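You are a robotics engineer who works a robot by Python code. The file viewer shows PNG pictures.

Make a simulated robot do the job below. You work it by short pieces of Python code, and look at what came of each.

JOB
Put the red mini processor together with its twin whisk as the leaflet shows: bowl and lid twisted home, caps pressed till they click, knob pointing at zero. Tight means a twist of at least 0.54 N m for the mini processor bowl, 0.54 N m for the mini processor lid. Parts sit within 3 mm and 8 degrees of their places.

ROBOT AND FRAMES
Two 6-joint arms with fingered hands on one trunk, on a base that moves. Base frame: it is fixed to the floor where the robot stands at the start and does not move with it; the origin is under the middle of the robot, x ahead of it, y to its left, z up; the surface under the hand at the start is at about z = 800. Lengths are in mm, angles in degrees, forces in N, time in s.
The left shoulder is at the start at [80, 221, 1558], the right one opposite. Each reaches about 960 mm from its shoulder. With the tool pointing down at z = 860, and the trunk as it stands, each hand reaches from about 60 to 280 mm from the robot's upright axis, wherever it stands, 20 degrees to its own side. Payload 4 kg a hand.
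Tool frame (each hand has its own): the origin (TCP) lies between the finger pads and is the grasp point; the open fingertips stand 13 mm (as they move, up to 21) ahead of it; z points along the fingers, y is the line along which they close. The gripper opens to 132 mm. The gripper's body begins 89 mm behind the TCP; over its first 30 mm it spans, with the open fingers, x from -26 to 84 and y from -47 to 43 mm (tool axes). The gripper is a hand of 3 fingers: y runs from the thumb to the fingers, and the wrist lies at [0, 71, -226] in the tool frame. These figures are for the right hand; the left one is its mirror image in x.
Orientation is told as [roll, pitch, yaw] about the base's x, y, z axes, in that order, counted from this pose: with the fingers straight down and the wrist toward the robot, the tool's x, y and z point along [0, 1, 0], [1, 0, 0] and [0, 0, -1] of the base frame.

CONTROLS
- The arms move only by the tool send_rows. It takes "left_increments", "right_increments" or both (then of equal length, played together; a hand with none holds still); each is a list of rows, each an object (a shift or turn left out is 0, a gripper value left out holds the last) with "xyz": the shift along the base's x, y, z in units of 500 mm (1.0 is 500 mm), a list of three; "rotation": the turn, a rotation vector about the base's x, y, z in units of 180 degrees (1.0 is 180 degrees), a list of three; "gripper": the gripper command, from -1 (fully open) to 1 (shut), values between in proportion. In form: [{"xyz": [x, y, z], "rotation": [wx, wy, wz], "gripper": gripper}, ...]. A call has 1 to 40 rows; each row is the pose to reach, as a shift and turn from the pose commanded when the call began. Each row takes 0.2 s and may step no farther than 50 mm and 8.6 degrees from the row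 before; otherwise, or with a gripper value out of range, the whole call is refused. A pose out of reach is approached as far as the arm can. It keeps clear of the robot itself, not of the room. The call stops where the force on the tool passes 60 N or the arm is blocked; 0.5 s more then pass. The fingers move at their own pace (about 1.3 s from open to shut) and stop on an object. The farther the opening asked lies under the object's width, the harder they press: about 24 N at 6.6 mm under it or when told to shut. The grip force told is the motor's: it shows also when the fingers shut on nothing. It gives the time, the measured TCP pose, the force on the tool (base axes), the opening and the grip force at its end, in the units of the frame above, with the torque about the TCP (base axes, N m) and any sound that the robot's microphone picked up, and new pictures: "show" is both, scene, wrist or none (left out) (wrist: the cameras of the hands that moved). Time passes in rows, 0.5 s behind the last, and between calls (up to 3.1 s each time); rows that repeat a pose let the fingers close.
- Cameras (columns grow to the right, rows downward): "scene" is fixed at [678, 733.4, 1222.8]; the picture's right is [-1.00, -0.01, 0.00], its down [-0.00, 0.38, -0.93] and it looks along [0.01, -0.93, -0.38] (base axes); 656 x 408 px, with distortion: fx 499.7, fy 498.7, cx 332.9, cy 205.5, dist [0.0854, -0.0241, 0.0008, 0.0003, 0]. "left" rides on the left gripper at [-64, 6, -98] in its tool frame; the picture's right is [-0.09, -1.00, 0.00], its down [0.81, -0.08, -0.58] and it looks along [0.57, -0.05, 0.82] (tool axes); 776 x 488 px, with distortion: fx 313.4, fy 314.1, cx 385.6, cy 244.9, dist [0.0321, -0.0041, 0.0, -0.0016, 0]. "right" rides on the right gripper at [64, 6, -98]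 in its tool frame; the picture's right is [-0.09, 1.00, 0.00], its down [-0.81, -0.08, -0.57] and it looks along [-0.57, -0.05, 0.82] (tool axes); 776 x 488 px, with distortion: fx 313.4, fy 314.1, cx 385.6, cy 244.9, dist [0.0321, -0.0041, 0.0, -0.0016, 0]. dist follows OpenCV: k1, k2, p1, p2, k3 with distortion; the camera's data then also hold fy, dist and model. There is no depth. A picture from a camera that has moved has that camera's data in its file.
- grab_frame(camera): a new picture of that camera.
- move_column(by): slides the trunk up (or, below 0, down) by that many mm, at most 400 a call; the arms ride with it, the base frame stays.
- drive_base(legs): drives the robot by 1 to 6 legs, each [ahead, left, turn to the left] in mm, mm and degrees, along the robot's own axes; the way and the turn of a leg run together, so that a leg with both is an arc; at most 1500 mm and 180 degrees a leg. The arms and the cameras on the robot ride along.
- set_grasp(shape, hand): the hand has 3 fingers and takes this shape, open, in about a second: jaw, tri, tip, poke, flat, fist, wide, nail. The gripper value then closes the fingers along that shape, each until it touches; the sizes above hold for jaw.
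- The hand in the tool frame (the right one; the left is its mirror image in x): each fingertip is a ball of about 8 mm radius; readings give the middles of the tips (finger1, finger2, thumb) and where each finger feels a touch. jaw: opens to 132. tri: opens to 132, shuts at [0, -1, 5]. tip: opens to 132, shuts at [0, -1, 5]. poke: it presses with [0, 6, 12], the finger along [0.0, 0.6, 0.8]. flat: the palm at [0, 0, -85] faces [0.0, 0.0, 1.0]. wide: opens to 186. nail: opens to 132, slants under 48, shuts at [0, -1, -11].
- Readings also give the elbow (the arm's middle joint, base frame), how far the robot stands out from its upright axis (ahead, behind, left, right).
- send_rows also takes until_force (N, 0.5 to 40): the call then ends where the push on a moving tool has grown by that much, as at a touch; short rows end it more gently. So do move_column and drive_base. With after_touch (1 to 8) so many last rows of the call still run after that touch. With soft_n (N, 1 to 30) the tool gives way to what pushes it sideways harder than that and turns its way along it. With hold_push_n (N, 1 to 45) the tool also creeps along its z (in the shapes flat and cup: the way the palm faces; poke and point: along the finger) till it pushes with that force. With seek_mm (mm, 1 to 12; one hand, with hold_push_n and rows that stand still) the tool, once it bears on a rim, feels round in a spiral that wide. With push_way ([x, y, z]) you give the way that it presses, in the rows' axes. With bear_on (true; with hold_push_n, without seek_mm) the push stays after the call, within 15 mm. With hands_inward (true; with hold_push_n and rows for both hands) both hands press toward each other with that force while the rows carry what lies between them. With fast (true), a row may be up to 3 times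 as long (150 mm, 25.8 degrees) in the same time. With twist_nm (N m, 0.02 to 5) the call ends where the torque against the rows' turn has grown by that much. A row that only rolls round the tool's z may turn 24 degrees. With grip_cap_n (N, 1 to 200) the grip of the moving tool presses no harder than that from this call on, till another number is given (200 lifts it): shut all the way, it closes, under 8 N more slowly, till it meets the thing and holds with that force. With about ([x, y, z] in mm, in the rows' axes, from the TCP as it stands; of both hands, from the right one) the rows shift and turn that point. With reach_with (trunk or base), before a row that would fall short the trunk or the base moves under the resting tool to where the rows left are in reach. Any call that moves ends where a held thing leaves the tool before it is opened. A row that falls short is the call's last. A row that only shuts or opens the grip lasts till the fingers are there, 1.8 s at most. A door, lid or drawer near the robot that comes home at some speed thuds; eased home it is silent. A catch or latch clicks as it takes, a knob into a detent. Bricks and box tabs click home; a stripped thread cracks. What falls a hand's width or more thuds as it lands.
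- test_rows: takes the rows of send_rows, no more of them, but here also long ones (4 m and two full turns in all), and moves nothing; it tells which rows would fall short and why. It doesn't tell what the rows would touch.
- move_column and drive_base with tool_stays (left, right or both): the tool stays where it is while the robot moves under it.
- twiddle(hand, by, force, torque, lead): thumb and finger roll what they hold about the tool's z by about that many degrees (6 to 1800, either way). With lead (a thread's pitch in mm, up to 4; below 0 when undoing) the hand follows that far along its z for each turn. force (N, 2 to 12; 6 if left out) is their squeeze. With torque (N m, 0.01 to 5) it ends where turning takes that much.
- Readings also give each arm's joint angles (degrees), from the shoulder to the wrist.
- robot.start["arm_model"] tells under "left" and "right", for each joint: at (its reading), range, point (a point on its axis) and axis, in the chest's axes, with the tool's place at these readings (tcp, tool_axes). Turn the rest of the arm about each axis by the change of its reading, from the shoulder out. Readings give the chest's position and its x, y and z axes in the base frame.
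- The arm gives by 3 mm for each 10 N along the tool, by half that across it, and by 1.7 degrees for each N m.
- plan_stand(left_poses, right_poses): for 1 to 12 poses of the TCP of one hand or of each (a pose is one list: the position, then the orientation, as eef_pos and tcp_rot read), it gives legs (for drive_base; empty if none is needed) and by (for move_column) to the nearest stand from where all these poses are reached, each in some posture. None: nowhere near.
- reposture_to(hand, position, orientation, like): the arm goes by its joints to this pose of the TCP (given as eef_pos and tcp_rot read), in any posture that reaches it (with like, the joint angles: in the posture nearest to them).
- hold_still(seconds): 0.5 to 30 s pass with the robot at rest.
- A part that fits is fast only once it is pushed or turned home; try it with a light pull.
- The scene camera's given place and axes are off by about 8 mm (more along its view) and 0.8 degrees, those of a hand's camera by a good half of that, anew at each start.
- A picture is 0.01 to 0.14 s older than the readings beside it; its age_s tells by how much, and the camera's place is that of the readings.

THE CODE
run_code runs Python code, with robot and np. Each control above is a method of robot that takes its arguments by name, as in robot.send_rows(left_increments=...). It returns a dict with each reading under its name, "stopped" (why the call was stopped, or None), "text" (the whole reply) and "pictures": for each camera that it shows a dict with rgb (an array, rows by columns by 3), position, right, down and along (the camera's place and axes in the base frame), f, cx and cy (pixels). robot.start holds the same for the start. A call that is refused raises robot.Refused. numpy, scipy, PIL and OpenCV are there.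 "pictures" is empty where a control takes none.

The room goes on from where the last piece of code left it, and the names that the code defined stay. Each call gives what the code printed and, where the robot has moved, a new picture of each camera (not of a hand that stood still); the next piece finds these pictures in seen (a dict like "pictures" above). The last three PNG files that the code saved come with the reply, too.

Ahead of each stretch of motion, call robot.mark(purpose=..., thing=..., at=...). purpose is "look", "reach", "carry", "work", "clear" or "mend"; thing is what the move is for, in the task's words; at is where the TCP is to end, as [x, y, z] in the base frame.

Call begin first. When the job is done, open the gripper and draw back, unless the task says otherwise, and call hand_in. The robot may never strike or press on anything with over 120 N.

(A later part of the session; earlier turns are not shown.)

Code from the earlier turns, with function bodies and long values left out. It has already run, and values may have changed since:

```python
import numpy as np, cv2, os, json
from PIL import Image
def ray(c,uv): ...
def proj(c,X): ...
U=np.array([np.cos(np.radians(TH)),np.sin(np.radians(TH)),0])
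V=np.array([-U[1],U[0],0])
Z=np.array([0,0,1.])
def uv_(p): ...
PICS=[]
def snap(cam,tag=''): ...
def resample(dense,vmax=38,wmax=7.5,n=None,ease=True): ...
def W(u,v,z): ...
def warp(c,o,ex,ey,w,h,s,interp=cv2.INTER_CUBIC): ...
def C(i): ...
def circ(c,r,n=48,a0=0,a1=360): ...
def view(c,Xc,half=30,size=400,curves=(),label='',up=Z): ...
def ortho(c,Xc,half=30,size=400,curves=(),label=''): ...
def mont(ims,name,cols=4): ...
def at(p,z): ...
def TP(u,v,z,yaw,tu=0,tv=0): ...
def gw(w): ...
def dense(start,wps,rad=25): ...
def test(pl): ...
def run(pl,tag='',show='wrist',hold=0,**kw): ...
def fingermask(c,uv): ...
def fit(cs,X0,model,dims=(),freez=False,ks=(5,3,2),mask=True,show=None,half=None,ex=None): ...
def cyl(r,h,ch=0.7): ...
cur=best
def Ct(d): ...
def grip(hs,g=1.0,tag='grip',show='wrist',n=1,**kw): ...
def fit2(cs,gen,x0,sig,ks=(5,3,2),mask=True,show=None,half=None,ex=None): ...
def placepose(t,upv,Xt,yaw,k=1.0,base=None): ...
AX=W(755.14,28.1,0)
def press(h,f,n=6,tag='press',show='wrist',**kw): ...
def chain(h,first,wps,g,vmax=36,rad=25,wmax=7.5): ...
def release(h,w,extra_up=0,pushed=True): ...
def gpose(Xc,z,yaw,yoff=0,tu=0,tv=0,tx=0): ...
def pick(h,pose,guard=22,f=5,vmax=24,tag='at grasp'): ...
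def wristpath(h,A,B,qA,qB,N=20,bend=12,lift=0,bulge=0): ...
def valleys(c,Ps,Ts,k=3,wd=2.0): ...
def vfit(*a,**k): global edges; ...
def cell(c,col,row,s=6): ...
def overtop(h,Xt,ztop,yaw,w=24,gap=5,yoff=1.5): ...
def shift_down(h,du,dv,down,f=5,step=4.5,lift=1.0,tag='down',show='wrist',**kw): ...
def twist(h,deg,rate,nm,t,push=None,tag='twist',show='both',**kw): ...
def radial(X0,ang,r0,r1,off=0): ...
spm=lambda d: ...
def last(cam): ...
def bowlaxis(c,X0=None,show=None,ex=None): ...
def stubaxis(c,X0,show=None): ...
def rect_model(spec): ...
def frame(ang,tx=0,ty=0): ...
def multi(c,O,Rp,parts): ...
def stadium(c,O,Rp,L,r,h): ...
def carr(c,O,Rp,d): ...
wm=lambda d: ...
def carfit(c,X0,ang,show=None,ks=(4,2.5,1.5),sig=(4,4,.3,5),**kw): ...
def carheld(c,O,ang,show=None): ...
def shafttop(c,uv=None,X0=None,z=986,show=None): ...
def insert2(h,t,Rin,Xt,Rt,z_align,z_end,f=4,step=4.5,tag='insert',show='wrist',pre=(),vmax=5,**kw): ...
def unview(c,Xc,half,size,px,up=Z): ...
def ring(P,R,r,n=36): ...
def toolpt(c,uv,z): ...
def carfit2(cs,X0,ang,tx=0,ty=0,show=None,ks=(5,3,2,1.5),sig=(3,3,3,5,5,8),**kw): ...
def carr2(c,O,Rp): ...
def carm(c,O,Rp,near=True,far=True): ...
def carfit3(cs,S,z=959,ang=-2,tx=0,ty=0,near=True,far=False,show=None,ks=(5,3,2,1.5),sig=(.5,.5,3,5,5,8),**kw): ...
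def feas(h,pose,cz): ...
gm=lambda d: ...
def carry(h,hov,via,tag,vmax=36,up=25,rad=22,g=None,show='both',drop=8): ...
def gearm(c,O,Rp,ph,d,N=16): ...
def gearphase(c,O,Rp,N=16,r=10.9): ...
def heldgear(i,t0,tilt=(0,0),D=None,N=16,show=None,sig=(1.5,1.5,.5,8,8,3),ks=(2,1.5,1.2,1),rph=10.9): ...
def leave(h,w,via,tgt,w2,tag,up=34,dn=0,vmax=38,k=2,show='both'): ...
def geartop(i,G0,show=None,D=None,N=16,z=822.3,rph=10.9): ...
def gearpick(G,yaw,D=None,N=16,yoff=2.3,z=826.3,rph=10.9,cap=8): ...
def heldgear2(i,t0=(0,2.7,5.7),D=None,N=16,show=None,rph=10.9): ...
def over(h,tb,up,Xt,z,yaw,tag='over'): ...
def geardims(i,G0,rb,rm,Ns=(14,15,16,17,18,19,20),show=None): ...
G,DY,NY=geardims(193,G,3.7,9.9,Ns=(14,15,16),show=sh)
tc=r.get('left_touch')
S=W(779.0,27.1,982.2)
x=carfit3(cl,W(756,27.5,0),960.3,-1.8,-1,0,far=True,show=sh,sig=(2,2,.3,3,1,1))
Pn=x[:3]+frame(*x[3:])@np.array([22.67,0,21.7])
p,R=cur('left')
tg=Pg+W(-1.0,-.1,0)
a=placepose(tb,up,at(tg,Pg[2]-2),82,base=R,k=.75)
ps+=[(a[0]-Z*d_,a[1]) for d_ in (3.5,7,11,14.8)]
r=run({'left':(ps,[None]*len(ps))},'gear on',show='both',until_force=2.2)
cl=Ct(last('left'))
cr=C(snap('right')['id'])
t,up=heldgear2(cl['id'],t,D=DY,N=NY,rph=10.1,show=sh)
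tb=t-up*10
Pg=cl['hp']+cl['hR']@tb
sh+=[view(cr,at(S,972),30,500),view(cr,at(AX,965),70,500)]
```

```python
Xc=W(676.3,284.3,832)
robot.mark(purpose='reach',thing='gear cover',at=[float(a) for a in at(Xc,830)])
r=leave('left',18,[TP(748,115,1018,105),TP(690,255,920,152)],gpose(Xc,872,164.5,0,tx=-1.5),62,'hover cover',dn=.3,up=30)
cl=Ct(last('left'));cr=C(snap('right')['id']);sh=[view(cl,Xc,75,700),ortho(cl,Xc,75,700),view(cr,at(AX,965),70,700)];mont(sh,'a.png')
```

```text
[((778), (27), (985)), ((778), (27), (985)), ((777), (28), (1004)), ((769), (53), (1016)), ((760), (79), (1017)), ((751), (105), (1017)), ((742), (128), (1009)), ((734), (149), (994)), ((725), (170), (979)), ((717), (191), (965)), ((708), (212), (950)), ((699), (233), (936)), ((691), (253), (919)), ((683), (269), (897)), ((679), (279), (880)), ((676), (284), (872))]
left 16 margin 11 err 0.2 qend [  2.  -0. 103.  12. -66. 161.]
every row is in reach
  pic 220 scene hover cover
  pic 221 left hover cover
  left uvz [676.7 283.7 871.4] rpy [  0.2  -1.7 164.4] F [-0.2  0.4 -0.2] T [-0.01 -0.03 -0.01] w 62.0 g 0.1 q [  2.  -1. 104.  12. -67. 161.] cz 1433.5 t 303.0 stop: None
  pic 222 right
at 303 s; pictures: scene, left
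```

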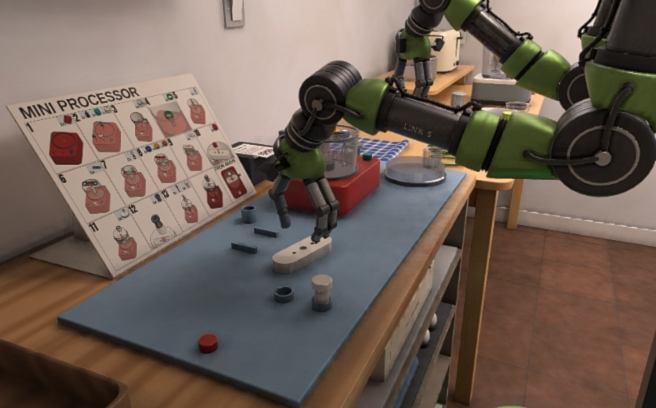

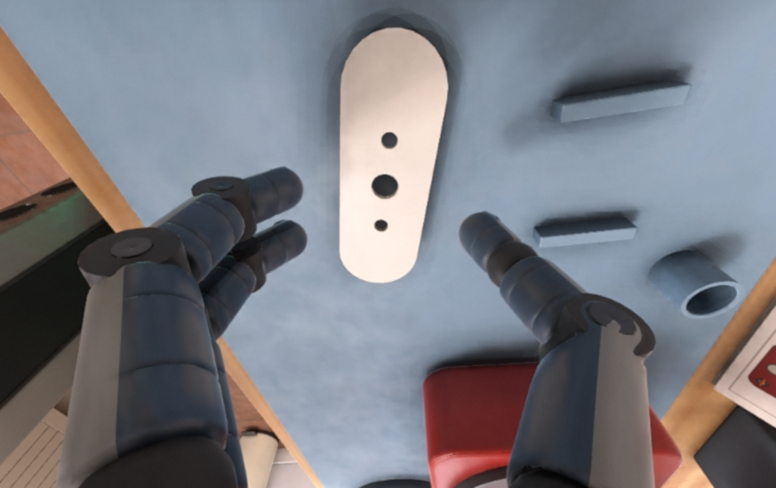

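```python
def covm(c,O,Rp,d):
    L,r,rc,rp,pp=d
    p1,t1,face=stadium(c,O,Rp,L,r,0)
    p2,t2=multi(c,O,Rp,[((0,0,0),[('arc',rc,0,'all')])]+[((s*pp,0,0),[('arc',rp,0,'all')]) for s in (1,-1)])
    return np.vstack([p1[~face],p2]),np.vstack([t1[~face],t2])
sh=[]
xc,info=fit2([cl],lambda c,x:covm(c,at(x[:2],832),frame(x[2]),x[3:]),np.r_[Xc[:2],75,41.5,22,6.5,3.5,22.6],[4,4,4,3,3,2,2,2],show=sh);print(uv_(at(xc[:2],832)),xc[2:],info)
sh+=[view(cr,at(AX,965),70,500),view(C(220),Xc,75,500,[covm(C(220),at(xc[:2],832),frame(xc[2]),xc[3:])[0]])];mont(sh,'c.png')
```

```text
[676.12 284.65 832.  ] [74.84 41.38 22.07  6.45  3.54 22.51] n=159 med=0.09 inl=0.99
at 303 s; pictures: c.png
```

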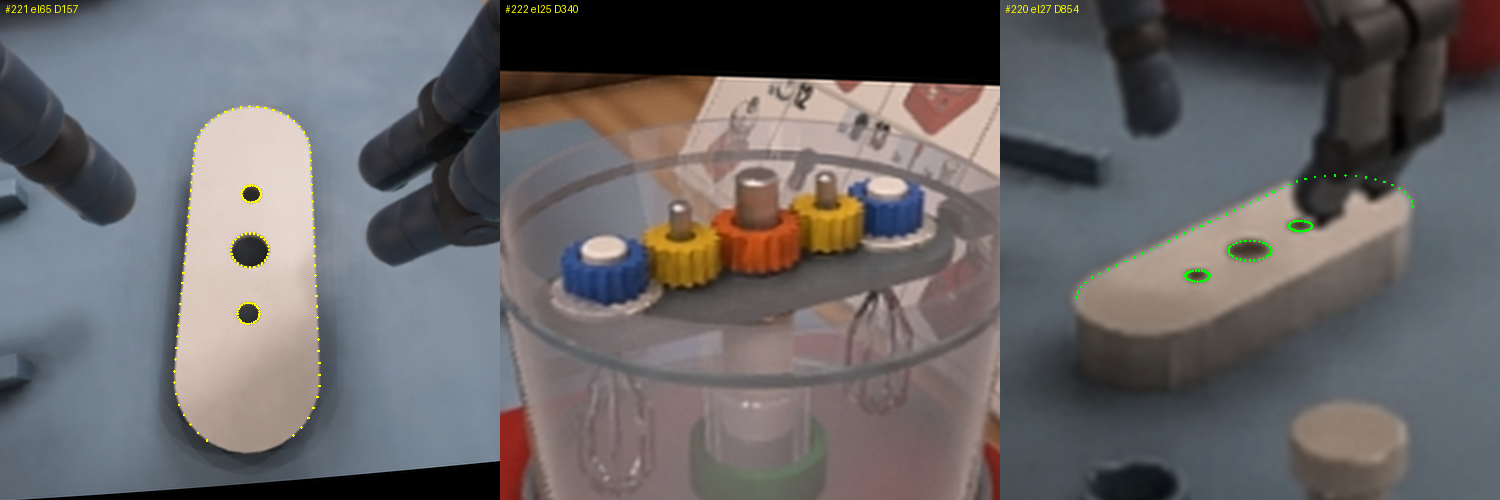

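```python
DV=xc[3:];Xc=at(xc[:2],832);ac=xc[2]
gp=gpose(Xc,830.0,ac+90,0.3,tx=-1.5)
r=pick('left',gp,guard=18,f=3)
def covfit(i,O,ang,sig=(3,3,.3,3,.5,.5),tx=0,ty=0,show=None,ks=(5,3,2,1.5)):
    c=Ct(i);x,info=fit2([c],lambda c,x:covm(c,x[:3],frame(*x[3:6]),DV),np.r_[O,ang,tx,ty],sig,show=show,ks=ks)
    t=c['hR'].T@(x[:3]-c['hp']);Rin=c['hR'].T@frame(*x[3:6]);print('cover',uv_(x[:3]),x[3:].round(1),info,'in tool',t.round(1),Rin[:,0].round(3),Rin[:,2].round(3));return x,t,Rin
sh=[];x,t,Rin=covfit(last('left'),Xc,ac,show=sh)
if abs(t[0])<2.5 and abs(t[1])<2.5:
    r=grip('left',1.0,grip_cap_n=14,n=2);print(r.get('left_touch'))
    x,t,Rin=covfit(last('left'),x[:3],x[3],sig=(3,3,1,3,3,3),show=sh)
mont(sh,'a.png')
```

```text
left uvz [676.3 284.7 848. ] rpy [ -0.1  -1.4 165. ] F [-0.2  0.6 -0.3] T [-0.02  0.02  0.02] w 62.0 g 0.0 q [  2.  -1. 101.  12. -62. 161.] cz 1433.5 t 304.3 stop: None
  pic 223 left at grasp
  left uvz [675.5 285.2 830.3] rpy [ -0.1  -1.5 165. ] F [-0.9 -0.5 -0.1] T [0.01 0.   0.  ] w 62.0 g 0.1 q [  2.  -1.  98.  12. -60. 160.] cz 1433.5 t 305.6 stop: None
   touch None
cover [676.31 285.14 831.97] [74.7 -0.   0. ] n=160 med=0.16 inl=1.00 in tool [-0.1 -0.8 -1.6] [-1.   -0.01  0.  ] [-0.    0.03 -1.  ]
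  pic 224 left grip
  >> left_mean force: [0.12, 0.12, -0.1] | right_mean force: [-0.09, -0.17, -0.06]
  left uvz [675.5 285.3 830.1] rpy [ -0.1  -1.5 165. ] F [-0.5  0.1 -0.2] T [-0.01  0.04 -0.02] w 38.7 g 13.9 q [  2.  -2.  98.  12. -59. 160.] cz 1433.5 t 307.2 stop: None
   tips [[-11.7, 29.6, 4.8], [13.0, 28.3, 4.8], [0.0, -26.2, 3.7]]
[[-12.3, 24.1, 4.8], [10.8, 22.6, 5.3], [-0.2, -20.8, 4.0]]
cover [674.28 285.76 832.54] [74.8 -1.1  0.1] n=145 med=0.17 inl=1.00 in tool [-0.1  1.4 -2.4] [-1. -0.  0.] [-0.    0.04 -1.  ]
at 307 s; pictures: scene, left, a.png
```

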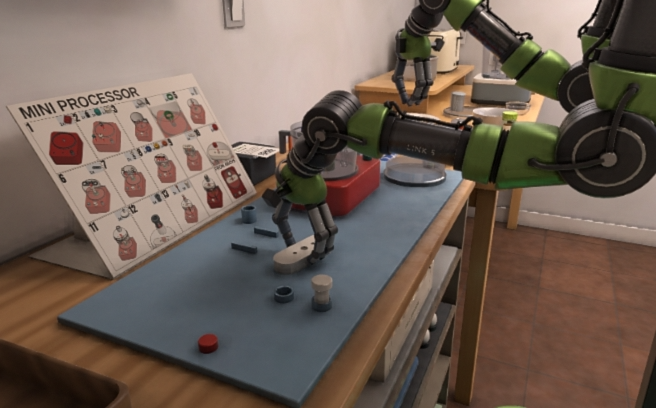

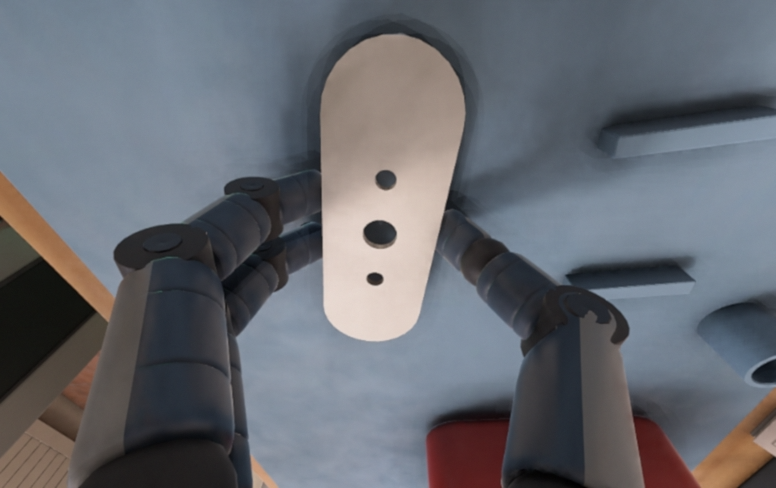

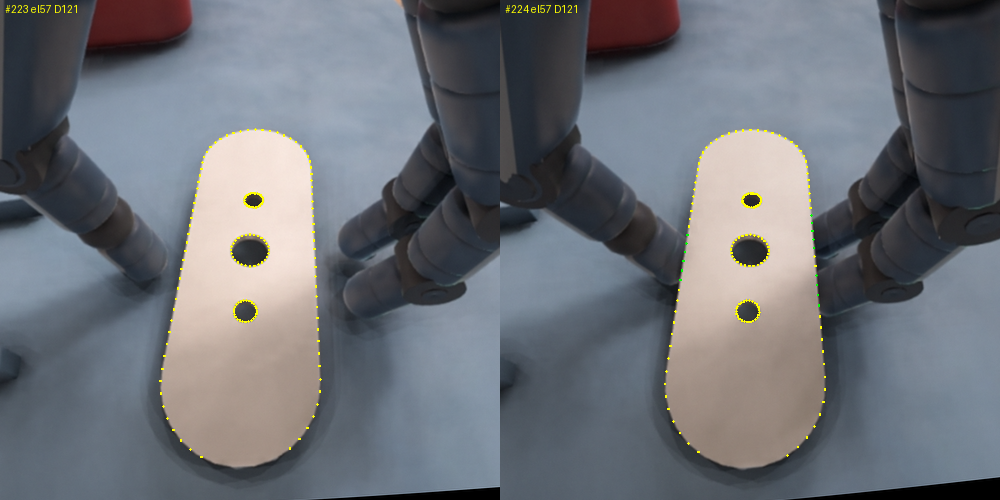

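```python
xq=carfit3(Ct(218),W(756,27.5,0),960.3,-1.5,-1,0,far=True,sig=(2,2,.3,3,1,1));xq2=carfit3(C(222),W(756,27.5,0),961,-2,-2,0,far=True,sig=(2,2,2,3,3,3))
Rt=frame(-1.6);Rh=Rt@Rin.T;S=W(756.3,28.2,986)
hov=(at(S,1016)-Rh@t,Rh)
robot.mark(purpose='carry',thing='gear cover',at=[float(a) for a in at(S,978)])
r=carry('left',hov,[TP(700,200,950,135),TP(745,105,1022,100),(hov[0]+W(-3,25,5),hov[1])],'cover hover')
sh=[];cl=Ct(last('left'));cr=C(snap('right')['id'])
Rw=cl['hR']@Rin;x,t,Rin=covfit(cl['id'],cl['hp']+cl['hR']@t,-1.6,sig=(3,3,1,3,4,4),show=sh)
xq2=carfit3(cr,W(756,27.5,0),961,-2,-2,0,far=True,sig=(2,2,2,3,3,3),show=sh)
sh.append(view(C(last('scene')),S,80,500));mont(sh,'a.png')
```

```text
carrier [756.12  28.77 960.5 ] [-1.5 -0.8  0.4] n=166 med=0.45 inl=0.64
carrier [756.56  28.06 961.82] [-1.4 -2.4 -0.3] n=179 med=0.39 inl=0.71
[((676.0), (284.0), (847.0)), ((680.0), (268.0), (874.0)), ((686.0), (248.0), (896.0)), ((692.0), (228.0), (918.0)), ((698.0), (209.0), (940.0)), ((705.0), (189.0), (958.0)), ((714.0), (171.0), (972.0)), ((723.0), (152.0), (987.0)), ((732.0), (133.0), (1001.0)), ((741.0), (113.0), (1015.0)), ((748.0), (88.0), (1021.0)), ((752.0), (58.0), (1019.0)), ((755.0), (37.0), (1016.0)), ((756.0), (27.0), (1014.0))]
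left 14 margin 11 err 0.1 qend [-21.  32.  82.  35. -98. 120.]
every row is in reach
  pic 225 scene cover hover
  pic 226 left cover hover
  left uvz [ 757.    24.6 1013.9] rpy [ 0.2 -2.7 88.8] F [ 0.4  0.3 -0.4] T [ 0.01 -0.    0.02] w 39.5 g 13.8 q [-21.  32.  83.  35. -98. 120.] cz 1433.5 t 311.1 stop: None
[[-11.2, 27.9, 4.9], [11.9, 27.6, 5.2], [0.4, -26.8, 3.2]] [[-11.8, 22.1, 4.4], [10.3, 22.9, 5.2], [0.1, -21.0, 4.0]]
  pic 227 right 
cover [ 757.12   25.28 1016.32] [-1.4  0.8  0.1] n=143 med=0.19 inl=0.99 in tool [-0.1  0.8 -2.4] [-1. -0. -0.] [ 0.    0.03 -1.  ]
carrier [754.62  28.41 960.9 ] [-1.1 -0.5 -0.3] n=186 med=0.50 inl=0.61
at 311 s; pictures: scene, left, a.png
```

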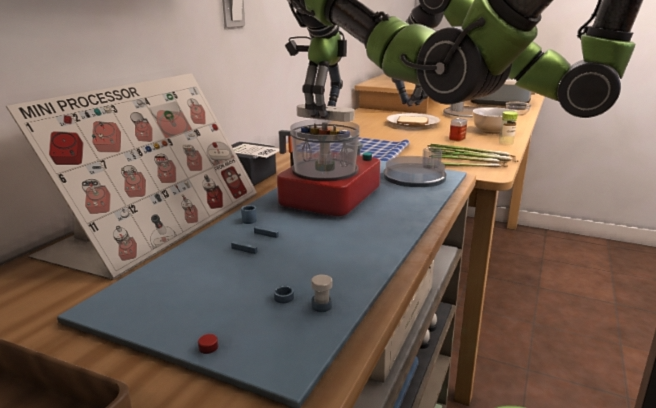

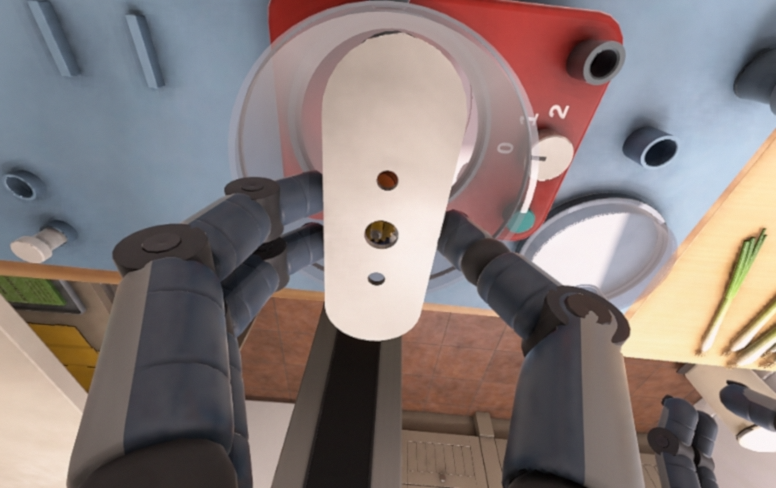

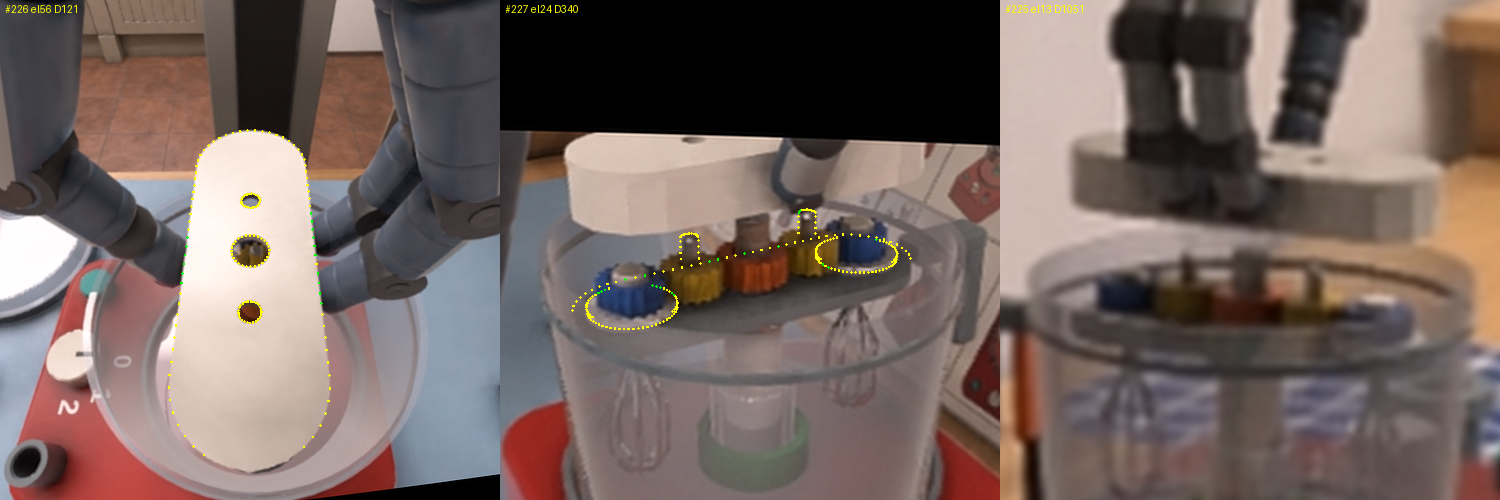

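```python
Rh=frame(-1.4)@Rin.T;a=(at(S,991.5)-Rh@t,Rh)
ps=resample(dense(cur('left'),[(a[0]+Z*15,Rh),a],6),5,3,ease=False)
r=run({'left':(ps,[None]*len(ps))},'cover low',show='both',until_force=3)
sh=[];cl=Ct(last('left'));cr=C(snap('right')['id'])
x,t,Rin=covfit(cl['id'],cl['hp']+cl['hR']@t,-1.4,sig=(3,3,.5,3,4,4))
Rc=frame(*x[3:6]);pins=[at(x[:3]+s*22.6*Rc[:,0],982) for s in (1,-1)]
sh+=[view(cl,x[:3],14,600,[circ(at(x[:3],986),5.1),circ(at(x[:3],985.3),5.85)]),view(cl,x[:3],35,600,[circ(q_,2.3) for q_ in pins]),view(cr,at(AX,970),75,600,[covm(cr,x[:3],Rc,DV)[0]])];mont(sh,'a.png')
```

```text
pic 228 scene cover low
  pic 229 left cover low
  left uvz [756.1  29.6 988.6] rpy [ 0.  -1.9 88.4] F [0.5 0.1 0.1] T [ 0.02 -0.   -0.01] w 39.5 g 14.0 q [-21.  30.  82.  36. -96. 118.] cz 1433.5 t 312.8 stop: None
  pic 230 right 
cover [756.21  30.32 990.92] [-1.7 -0.  -0. ] n=142 med=0.15 inl=0.98 in tool [-0.1  0.8 -2.3] [-1. -0. -0.] [ 0.    0.03 -1.  ]
at 313 s; pictures: scene, left, a.png
```

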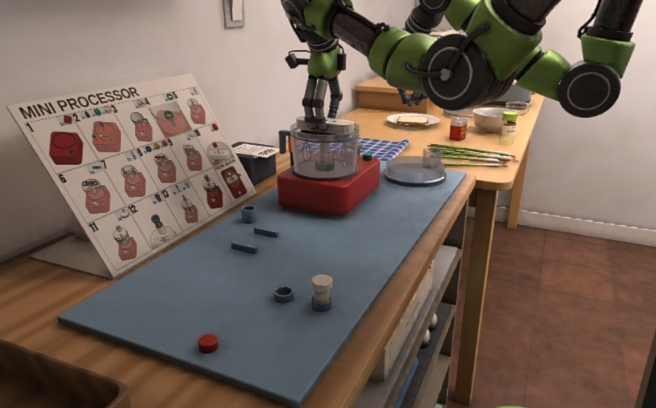

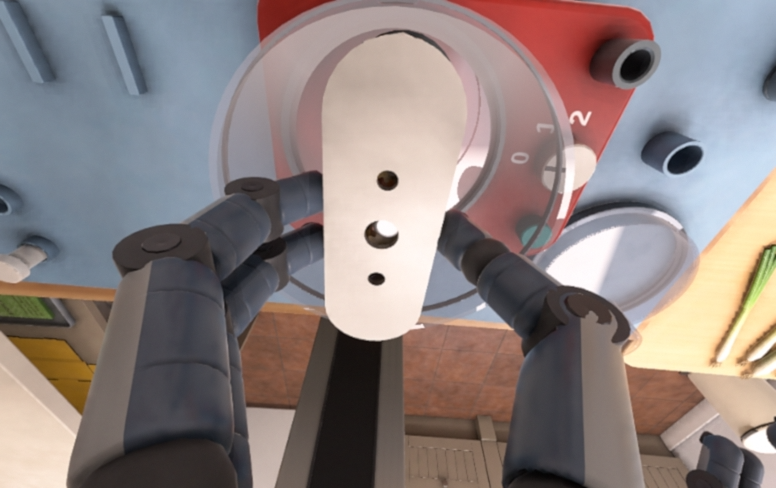

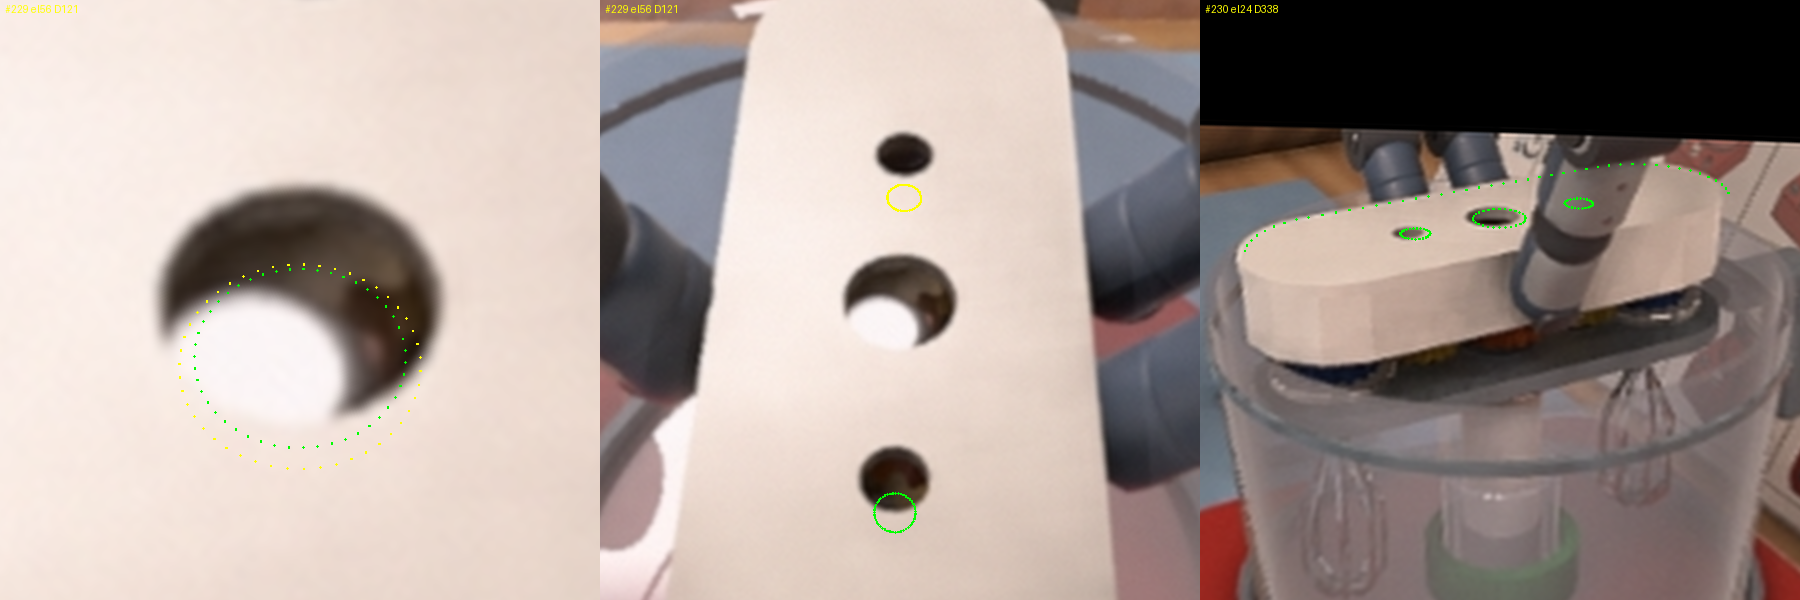

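```python
def align(i,j,box):
    a=cv2.cvtColor(PICS[i]['rgb'],cv2.COLOR_RGB2GRAY).astype(np.float32);b=cv2.cvtColor(PICS[j]['rgb'],cv2.COLOR_RGB2GRAY).astype(np.float32)
    m=np.zeros(a.shape,np.uint8);m[box[1]:box[3],box[0]:box[2]]=1;Wm=np.eye(2,3,dtype=np.float32)
    cc,Wm=cv2.findTransformECC(a,b,Wm,cv2.MOTION_TRANSLATION,(3,100,1e-5),m,3);return Wm[:,2]
off=align(222,230,(330,285,480,365));print(off)
c2=C(222);sh=[]
S2,_,info=fit([c2],W(756.5,28,987.3),[('arc',5.7,-.6,(80,280)),('side',5.85,-1.5,5.85,-10)],ks=(2,1.5),show=sh,half=16);print(uv_(S2),info)
px=proj(c2,S2[None])[0]+off
xr,info=fit2([cr],lambda c,x:covm(c,x[:3],frame(*x[3:6]),DV),x,(2,2,2,1,1,1),show=sh,ks=(3,2,1.5),ex=lambda c,Ps,e:(np.abs(uv_(Ps.T.T.mean(0))[0]-0)<0)|np.array([765<uv_(q_)[0]<790 for q_ in Ps]));print(uv_(xr[:3]),xr[3:],info)
d_=ray(cr,px);n_=np.cross(d_,Z);n_/=np.linalg.norm(n_);print('lateral dir',uv_(n_).round(2),'cover - shaft',(xr[:3]-cr['position'])@n_)
mont(sh,'a.png')
```

```text
[0.34 0.3 ]
[757.75  28.86 987.3 ] n=21 med=0.18 inl=1.00
[754.74  31.05 991.37] [-1.74 -0.13 -0.5 ] n=91 med=0.08 inl=0.96
lateral dir [ 0.88 -0.48  0.  ] cover - shaft -1.902036793713525
at 313 s; pictures: a.png
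```

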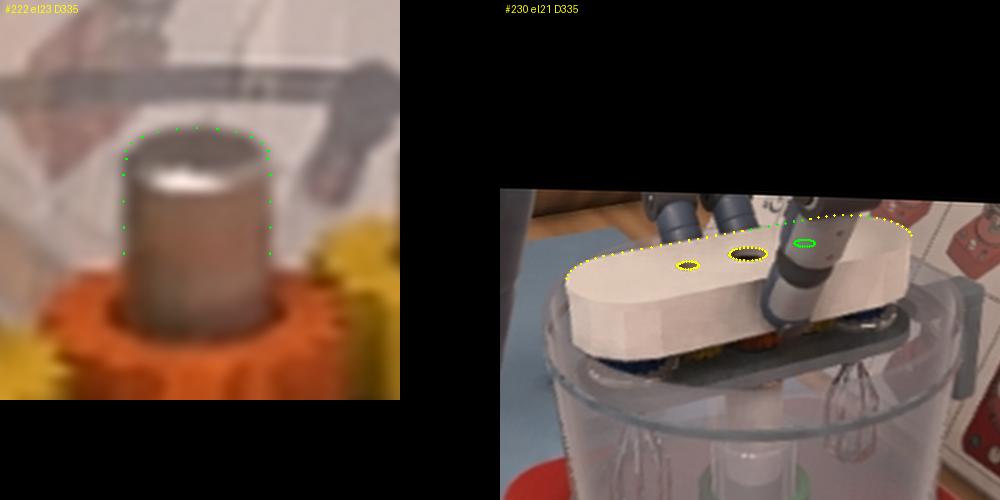

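```python
r=shift_down('left',.9,-2.6,14,f=4,step=3,lift=0,tag='cover on',show='both');print(r['left_fingertips'],r.get('left_touch'))
sh=[];cl=Ct(last('left'));cr=C(snap('right')['id'])
x,t,Rin=covfit(cl['id'],cl['hp']+cl['hR']@t,-1.4,sig=(3,3,1,3,4,4))
sh+=[view(cl,x[:3],35,600),view(cr,at(AX,970),75,600),view(C(last('scene')),at(AX,970),75,600)];mont(sh,'a.png')
```

```text
pic 231 scene cover on
  pic 232 left cover on
  left uvz [756.2  27.1 977.3] rpy [-0.1 -1.9 88.4] F [0.3 1.3 2. ] T [0.01 0.   0.01] w 39.5 g 14.3 q [-21.  30.  80.  36. -94. 117.] cz 1433.6 t 314.5 stop: None
[[-11.2, 27.9, 4.9], [11.9, 27.6, 5.2], [0.4, -26.8, 3.2]] [[-11.4, 22.9, 5.3], [11.6, 21.3, 5.0], [0.2, -20.9, 4.2]]
  pic 233 right 
cover [756.4   27.78 979.73] [-1.7 -0.1  0.3] n=129 med=0.19 inl=0.86 in tool [-0.1  0.7 -2.4] [-1.   -0.    0.01] [-0.01  0.04 -1.  ]
at 315 s; pictures: scene, left, a.png
```

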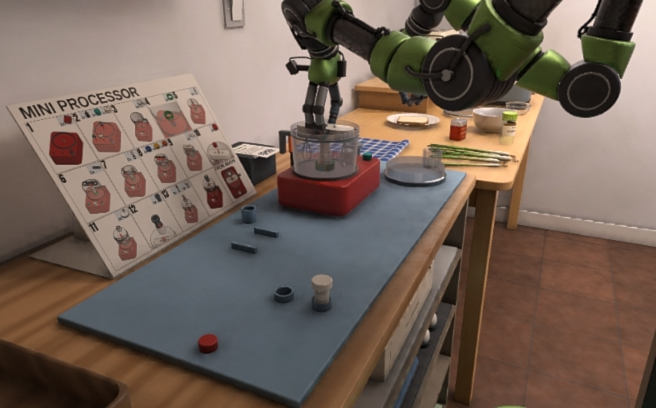

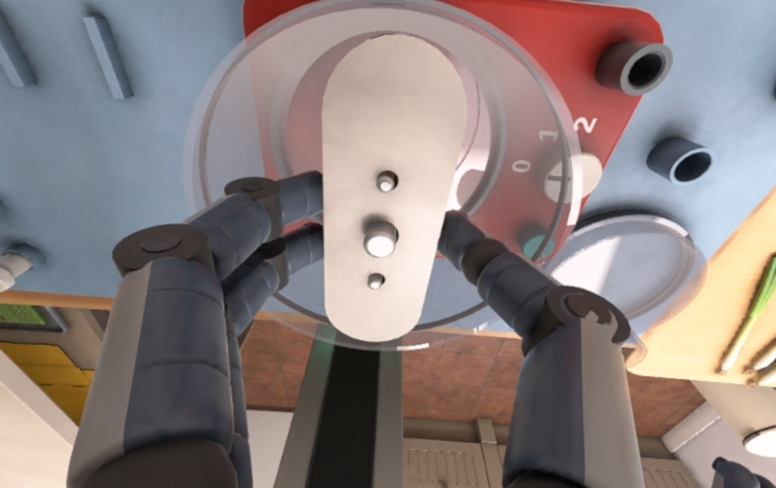

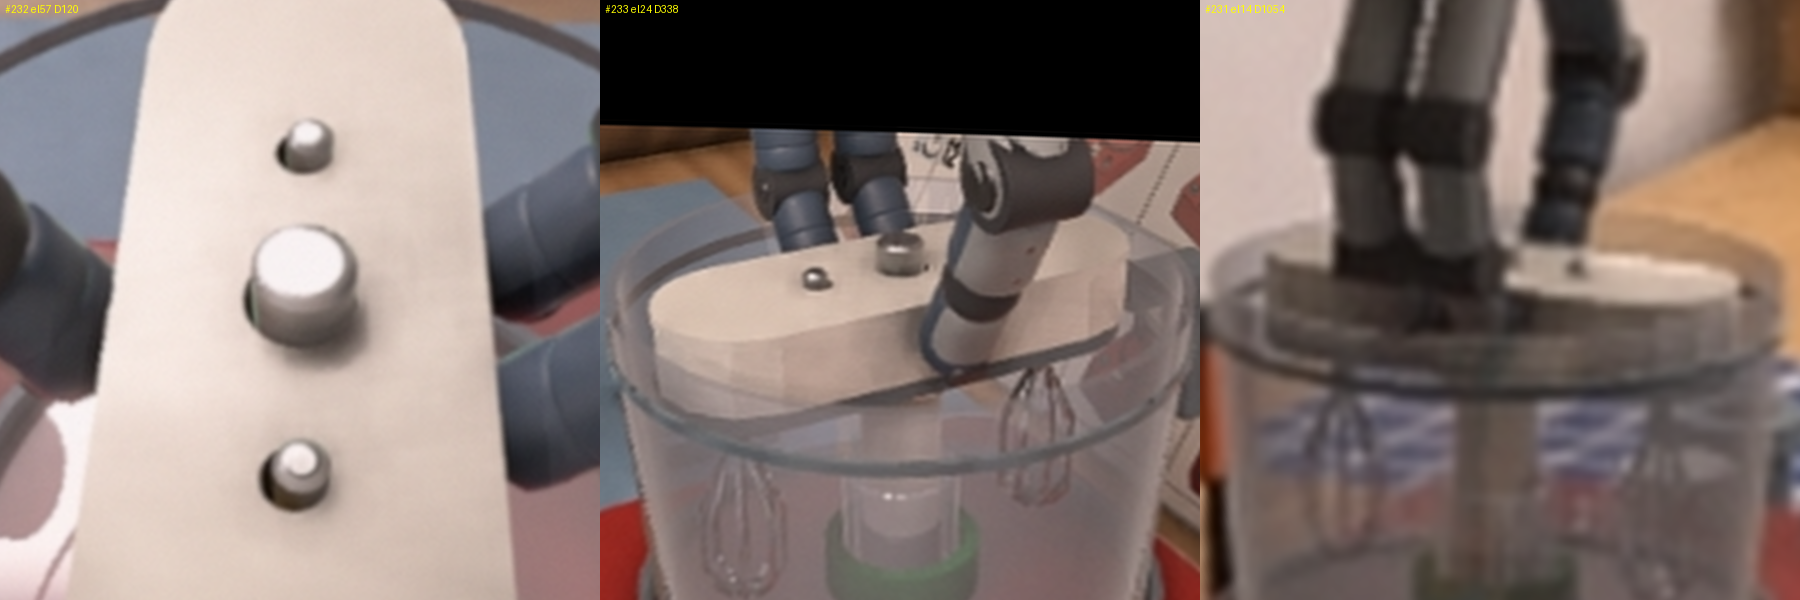

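```python
def leaf(i,v0,v1,s0,s1,sc=4):
    c=C(i);o=W(920,0,805);ey=-(np.sin(np.radians(30))*U+np.cos(np.radians(30))*Z)
    return Image.fromarray(warp(c,o+V*v1-ey*s1,-V,ey,v1-v0,s1-s0,sc,cv2.INTER_LANCZOS4))
sc=[]
for d in PICS:
    if d['cam']=='scene': continue
    c=C(d['id'])
    for nm,(v,s) in {'a':(100,140),'b':(250,50)}.items():
        P=W(920+s*.5,v,805+s*.866);q=P-c['position']
        if q@c['along']>0.5*np.linalg.norm(q):
            uv=proj(c,P[None])[0]
            if 30<uv[0]<746 and 30<uv[1]<458 and not fingermask(c,uv[None])[0]:
                n=-U*.866+Z*.5;sc.append((nm,round(float(np.linalg.norm(q)**2/max(-(q@n),1))),d['id']))
print(sorted([s for s in sc if s[0]=='a'])[:8],sorted([s for s in sc if s[0]=='b'])[:8])
ia=[s[2] for s in sorted([s for s in sc if s[0]=='a'])[:1]];ib=[s[2] for s in sorted([s for s in sc if s[0]=='b'])[:1]]
mont([leaf(i,30,260,0,260,3.5) for i in ia+[123]],'a.png',2);mont([leaf(i,30,460,0,190,3.5) for i in ib],'b.png',1)
```

```text
[('a', 343, 93), ('a', 344, 92), ('a', 395, 129), ('a', 402, 126), ('a', 410, 132), ('a', 442, 123), ('a', 524, 9), ('a', 602, 7)] [('b', 245, 103), ('b', 290, 150), ('b', 375, 16), ('b', 377, 18), ('b', 397, 15), ('b', 411, 9), ('b', 455, 12), ('b', 548, 20)]
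code12:5: RuntimeWarning: overflow encountered in cast
  uv=proj(c,X.reshape(-1,3)).reshape(*xs.shape,2).astype(np.float32)
at 315 s; pictures: a.png, b.png
```

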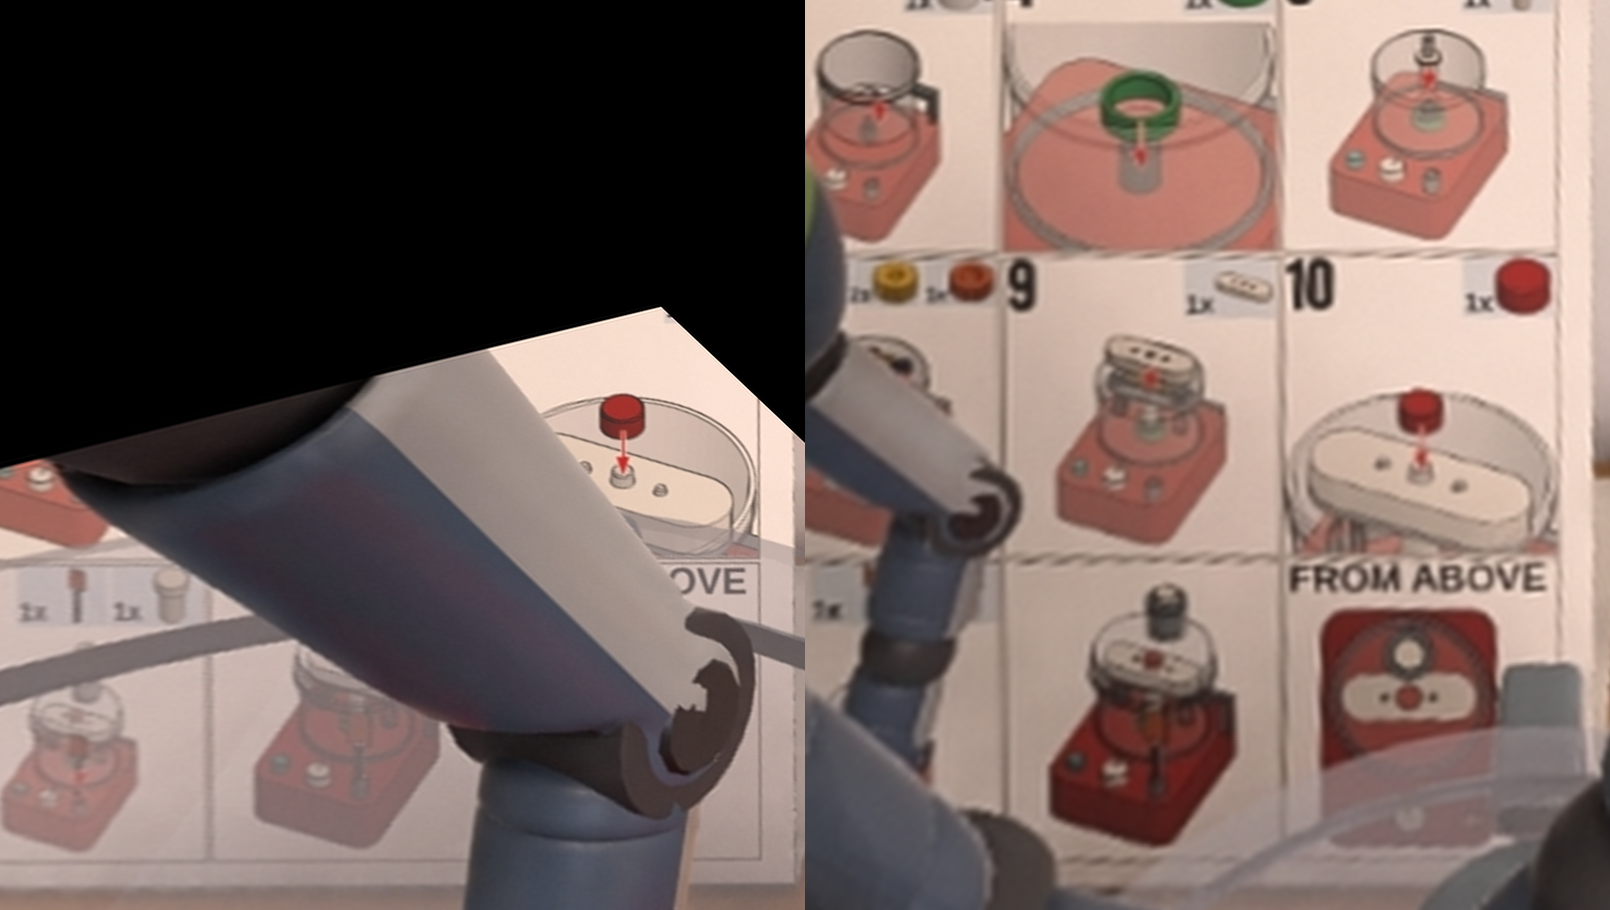

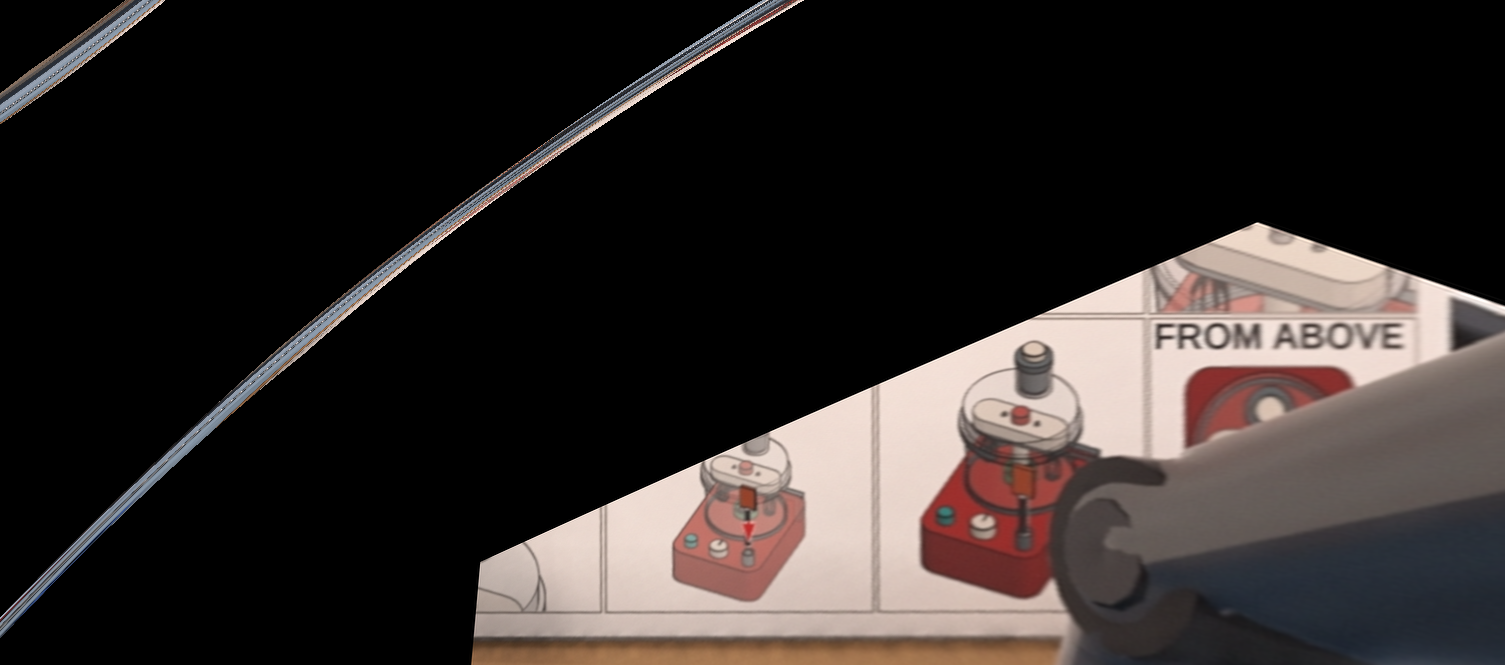

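```python
robot.mark(purpose='work',thing='gear cover',at=[float(a) for a in cur('left')[0]-Z])
r=press('left',9,n=6,show='both');print(r['left_fingertips'],r.get('left_touch'))
sh=[];cl=Ct(last('left'));cr=C(snap('right')['id'])
x,t,Rin=covfit(cl['id'],cl['hp']+cl['hR']@t,-1.4,sig=(3,3,1,3,4,4))
sh+=[view(cl,x[:3],35,600),view(cr,at(AX,970),75,600),view(C(last('scene')),at(AX,970),75,600)];mont(sh,'a.png')
```

```text
pic 234 scene press
  pic 235 left press
  >> left_mean force: [-0.15, 0.79, 7.31] | right_mean force: [-0.21, 0.02, 0.24]
  left uvz [756.5  26.6 975.7] rpy [-0.3 -1.9 88.4] F [-0.3  0.6  9. ] T [0.05 0.01 0.  ] w 40.1 g 13.7 q [-21.  30.  80.  36. -94. 116.] cz 1434.2 t 315.9 stop: None
[[-11.2, 27.9, 4.9], [11.9, 27.6, 5.2], [0.2, -27.4, 5.0]] [[-11.9, 23.3, 4.2], [10.8, 21.8, 4.5], [-0.1, -20.2, 4.6]]
  pic 236 right 
cover [756.69  27.28 978.76] [-1.7  0.2  0.4] n=131 med=0.19 inl=0.88 in tool [-0.2  0.8 -3.1] [-1.   -0.    0.01] [-0.01  0.03 -1.  ]
at 316 s; pictures: scene, a.png
```

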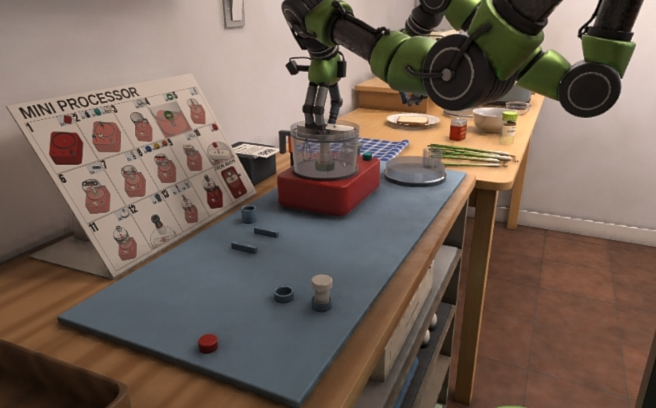

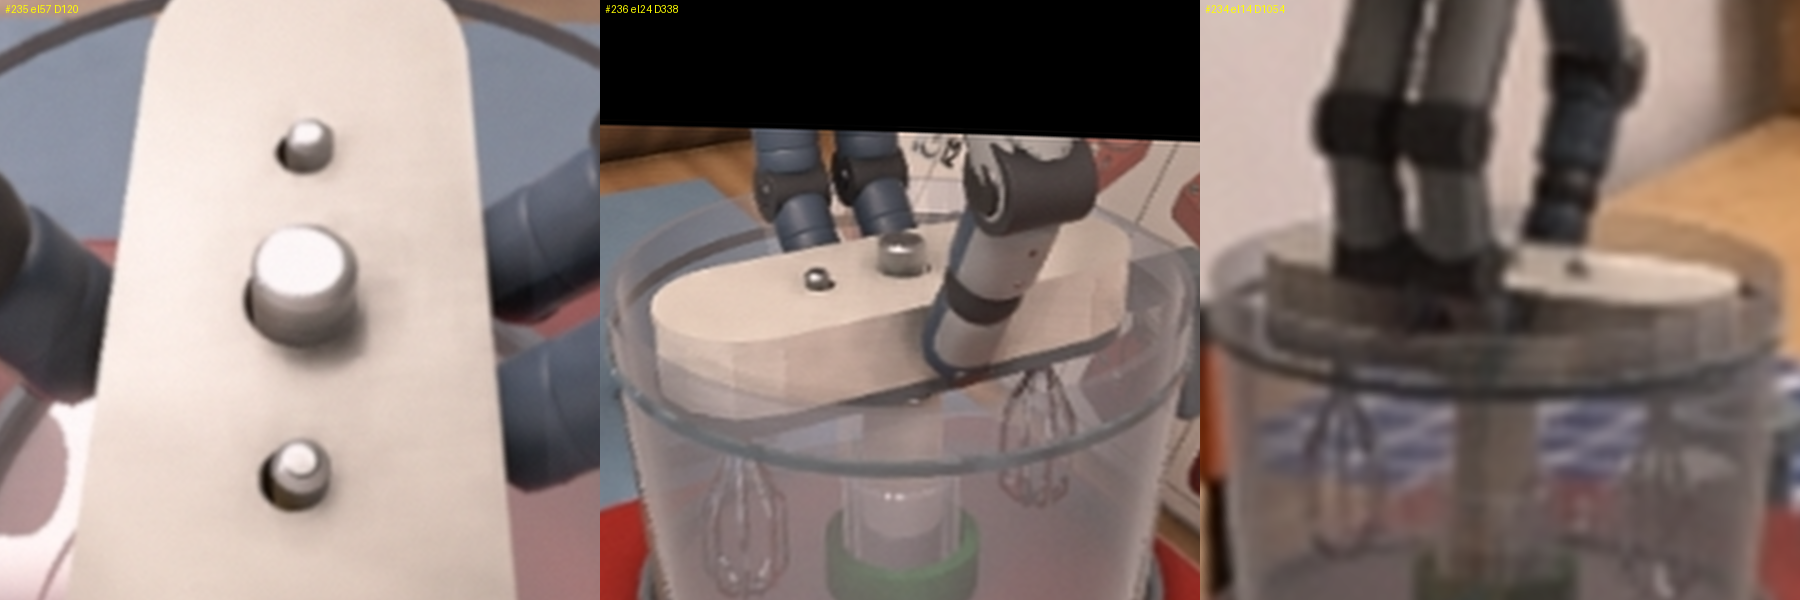

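```python
G=W(676.9,542.3,824.7);p,R=cur('left')
tgt=gpose(G,862,125,2,tx=-1.2)
ps,gs=chain('left',release('left',54),[(p+Z*38,R),TP(742,120,1015,98),TP(690,440,915,122),tgt],lambda n:[gw(54)]*3+[gw(38)]*(n-3),rad=20,vmax=38)
pl={'left':(ps,gs)};print([tuple(uv_(a).round(0)) for a,b in ps].__repr__().replace('np.float64','').replace('.0',''))
if test(pl):
    robot.mark(purpose='reach',thing='red cap',at=[float(a) for a in at(G,827)])
    r=run(pl,'hover redcap',show='both')
    cl=Ct(last('left'));cr=C(snap('right')['id']);sh=[]
    G,d,info=fit([cl],G,lambda d:cyl(d[0],d[1]),dims=(11.7,12.4),show=sh);print(uv_(G),d,info)
    sh+=[view(cr,at(AX,970),75,600)];mont(sh,'a.png')
```

```text
[((757), (27), (980)), ((757), (27), (981)), ((757), (27), (982)), ((757), (27), (1000)), ((753), (50), (1020)), ((747), (85), (1020)), ((742), (120), (1019)), ((737), (153), (1010)), ((731), (186), (1000)), ((726), (220), (990)), ((720), (253), (979)), ((715), (286), (969)), ((710), (319), (958)), ((704), (353), (948)), ((699), (386), (938)), ((693), (419), (927)), ((689), (451), (915)), ((685), (483), (898)), ((681), (512), (883)), ((679), (531), (873)), ((678), (541), (868))]
left 21 margin 13 err 0.2 qend [ 37.  20.  76.  39. -96.  92.]
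every row is in reach
  pic 237 scene hover redcap
  pic 238 left hover redcap
  left uvz [678.3 542.4 863.8] rpy [  0.5  -1.1 125. ] F [0.1 0.3 0.4] T [-0.   -0.01 -0.02] w 39.2 g 0.0 q [ 38.  20.  76.  39. -97.  92.] cz 1433.4 t 321.5 stop: None
  pic 239 right 
[675.18 542.21 824.7 ] [11.99 12.84] n=59 med=0.20 inl=0.81
at 322 s; pictures: scene, left, a.png
```

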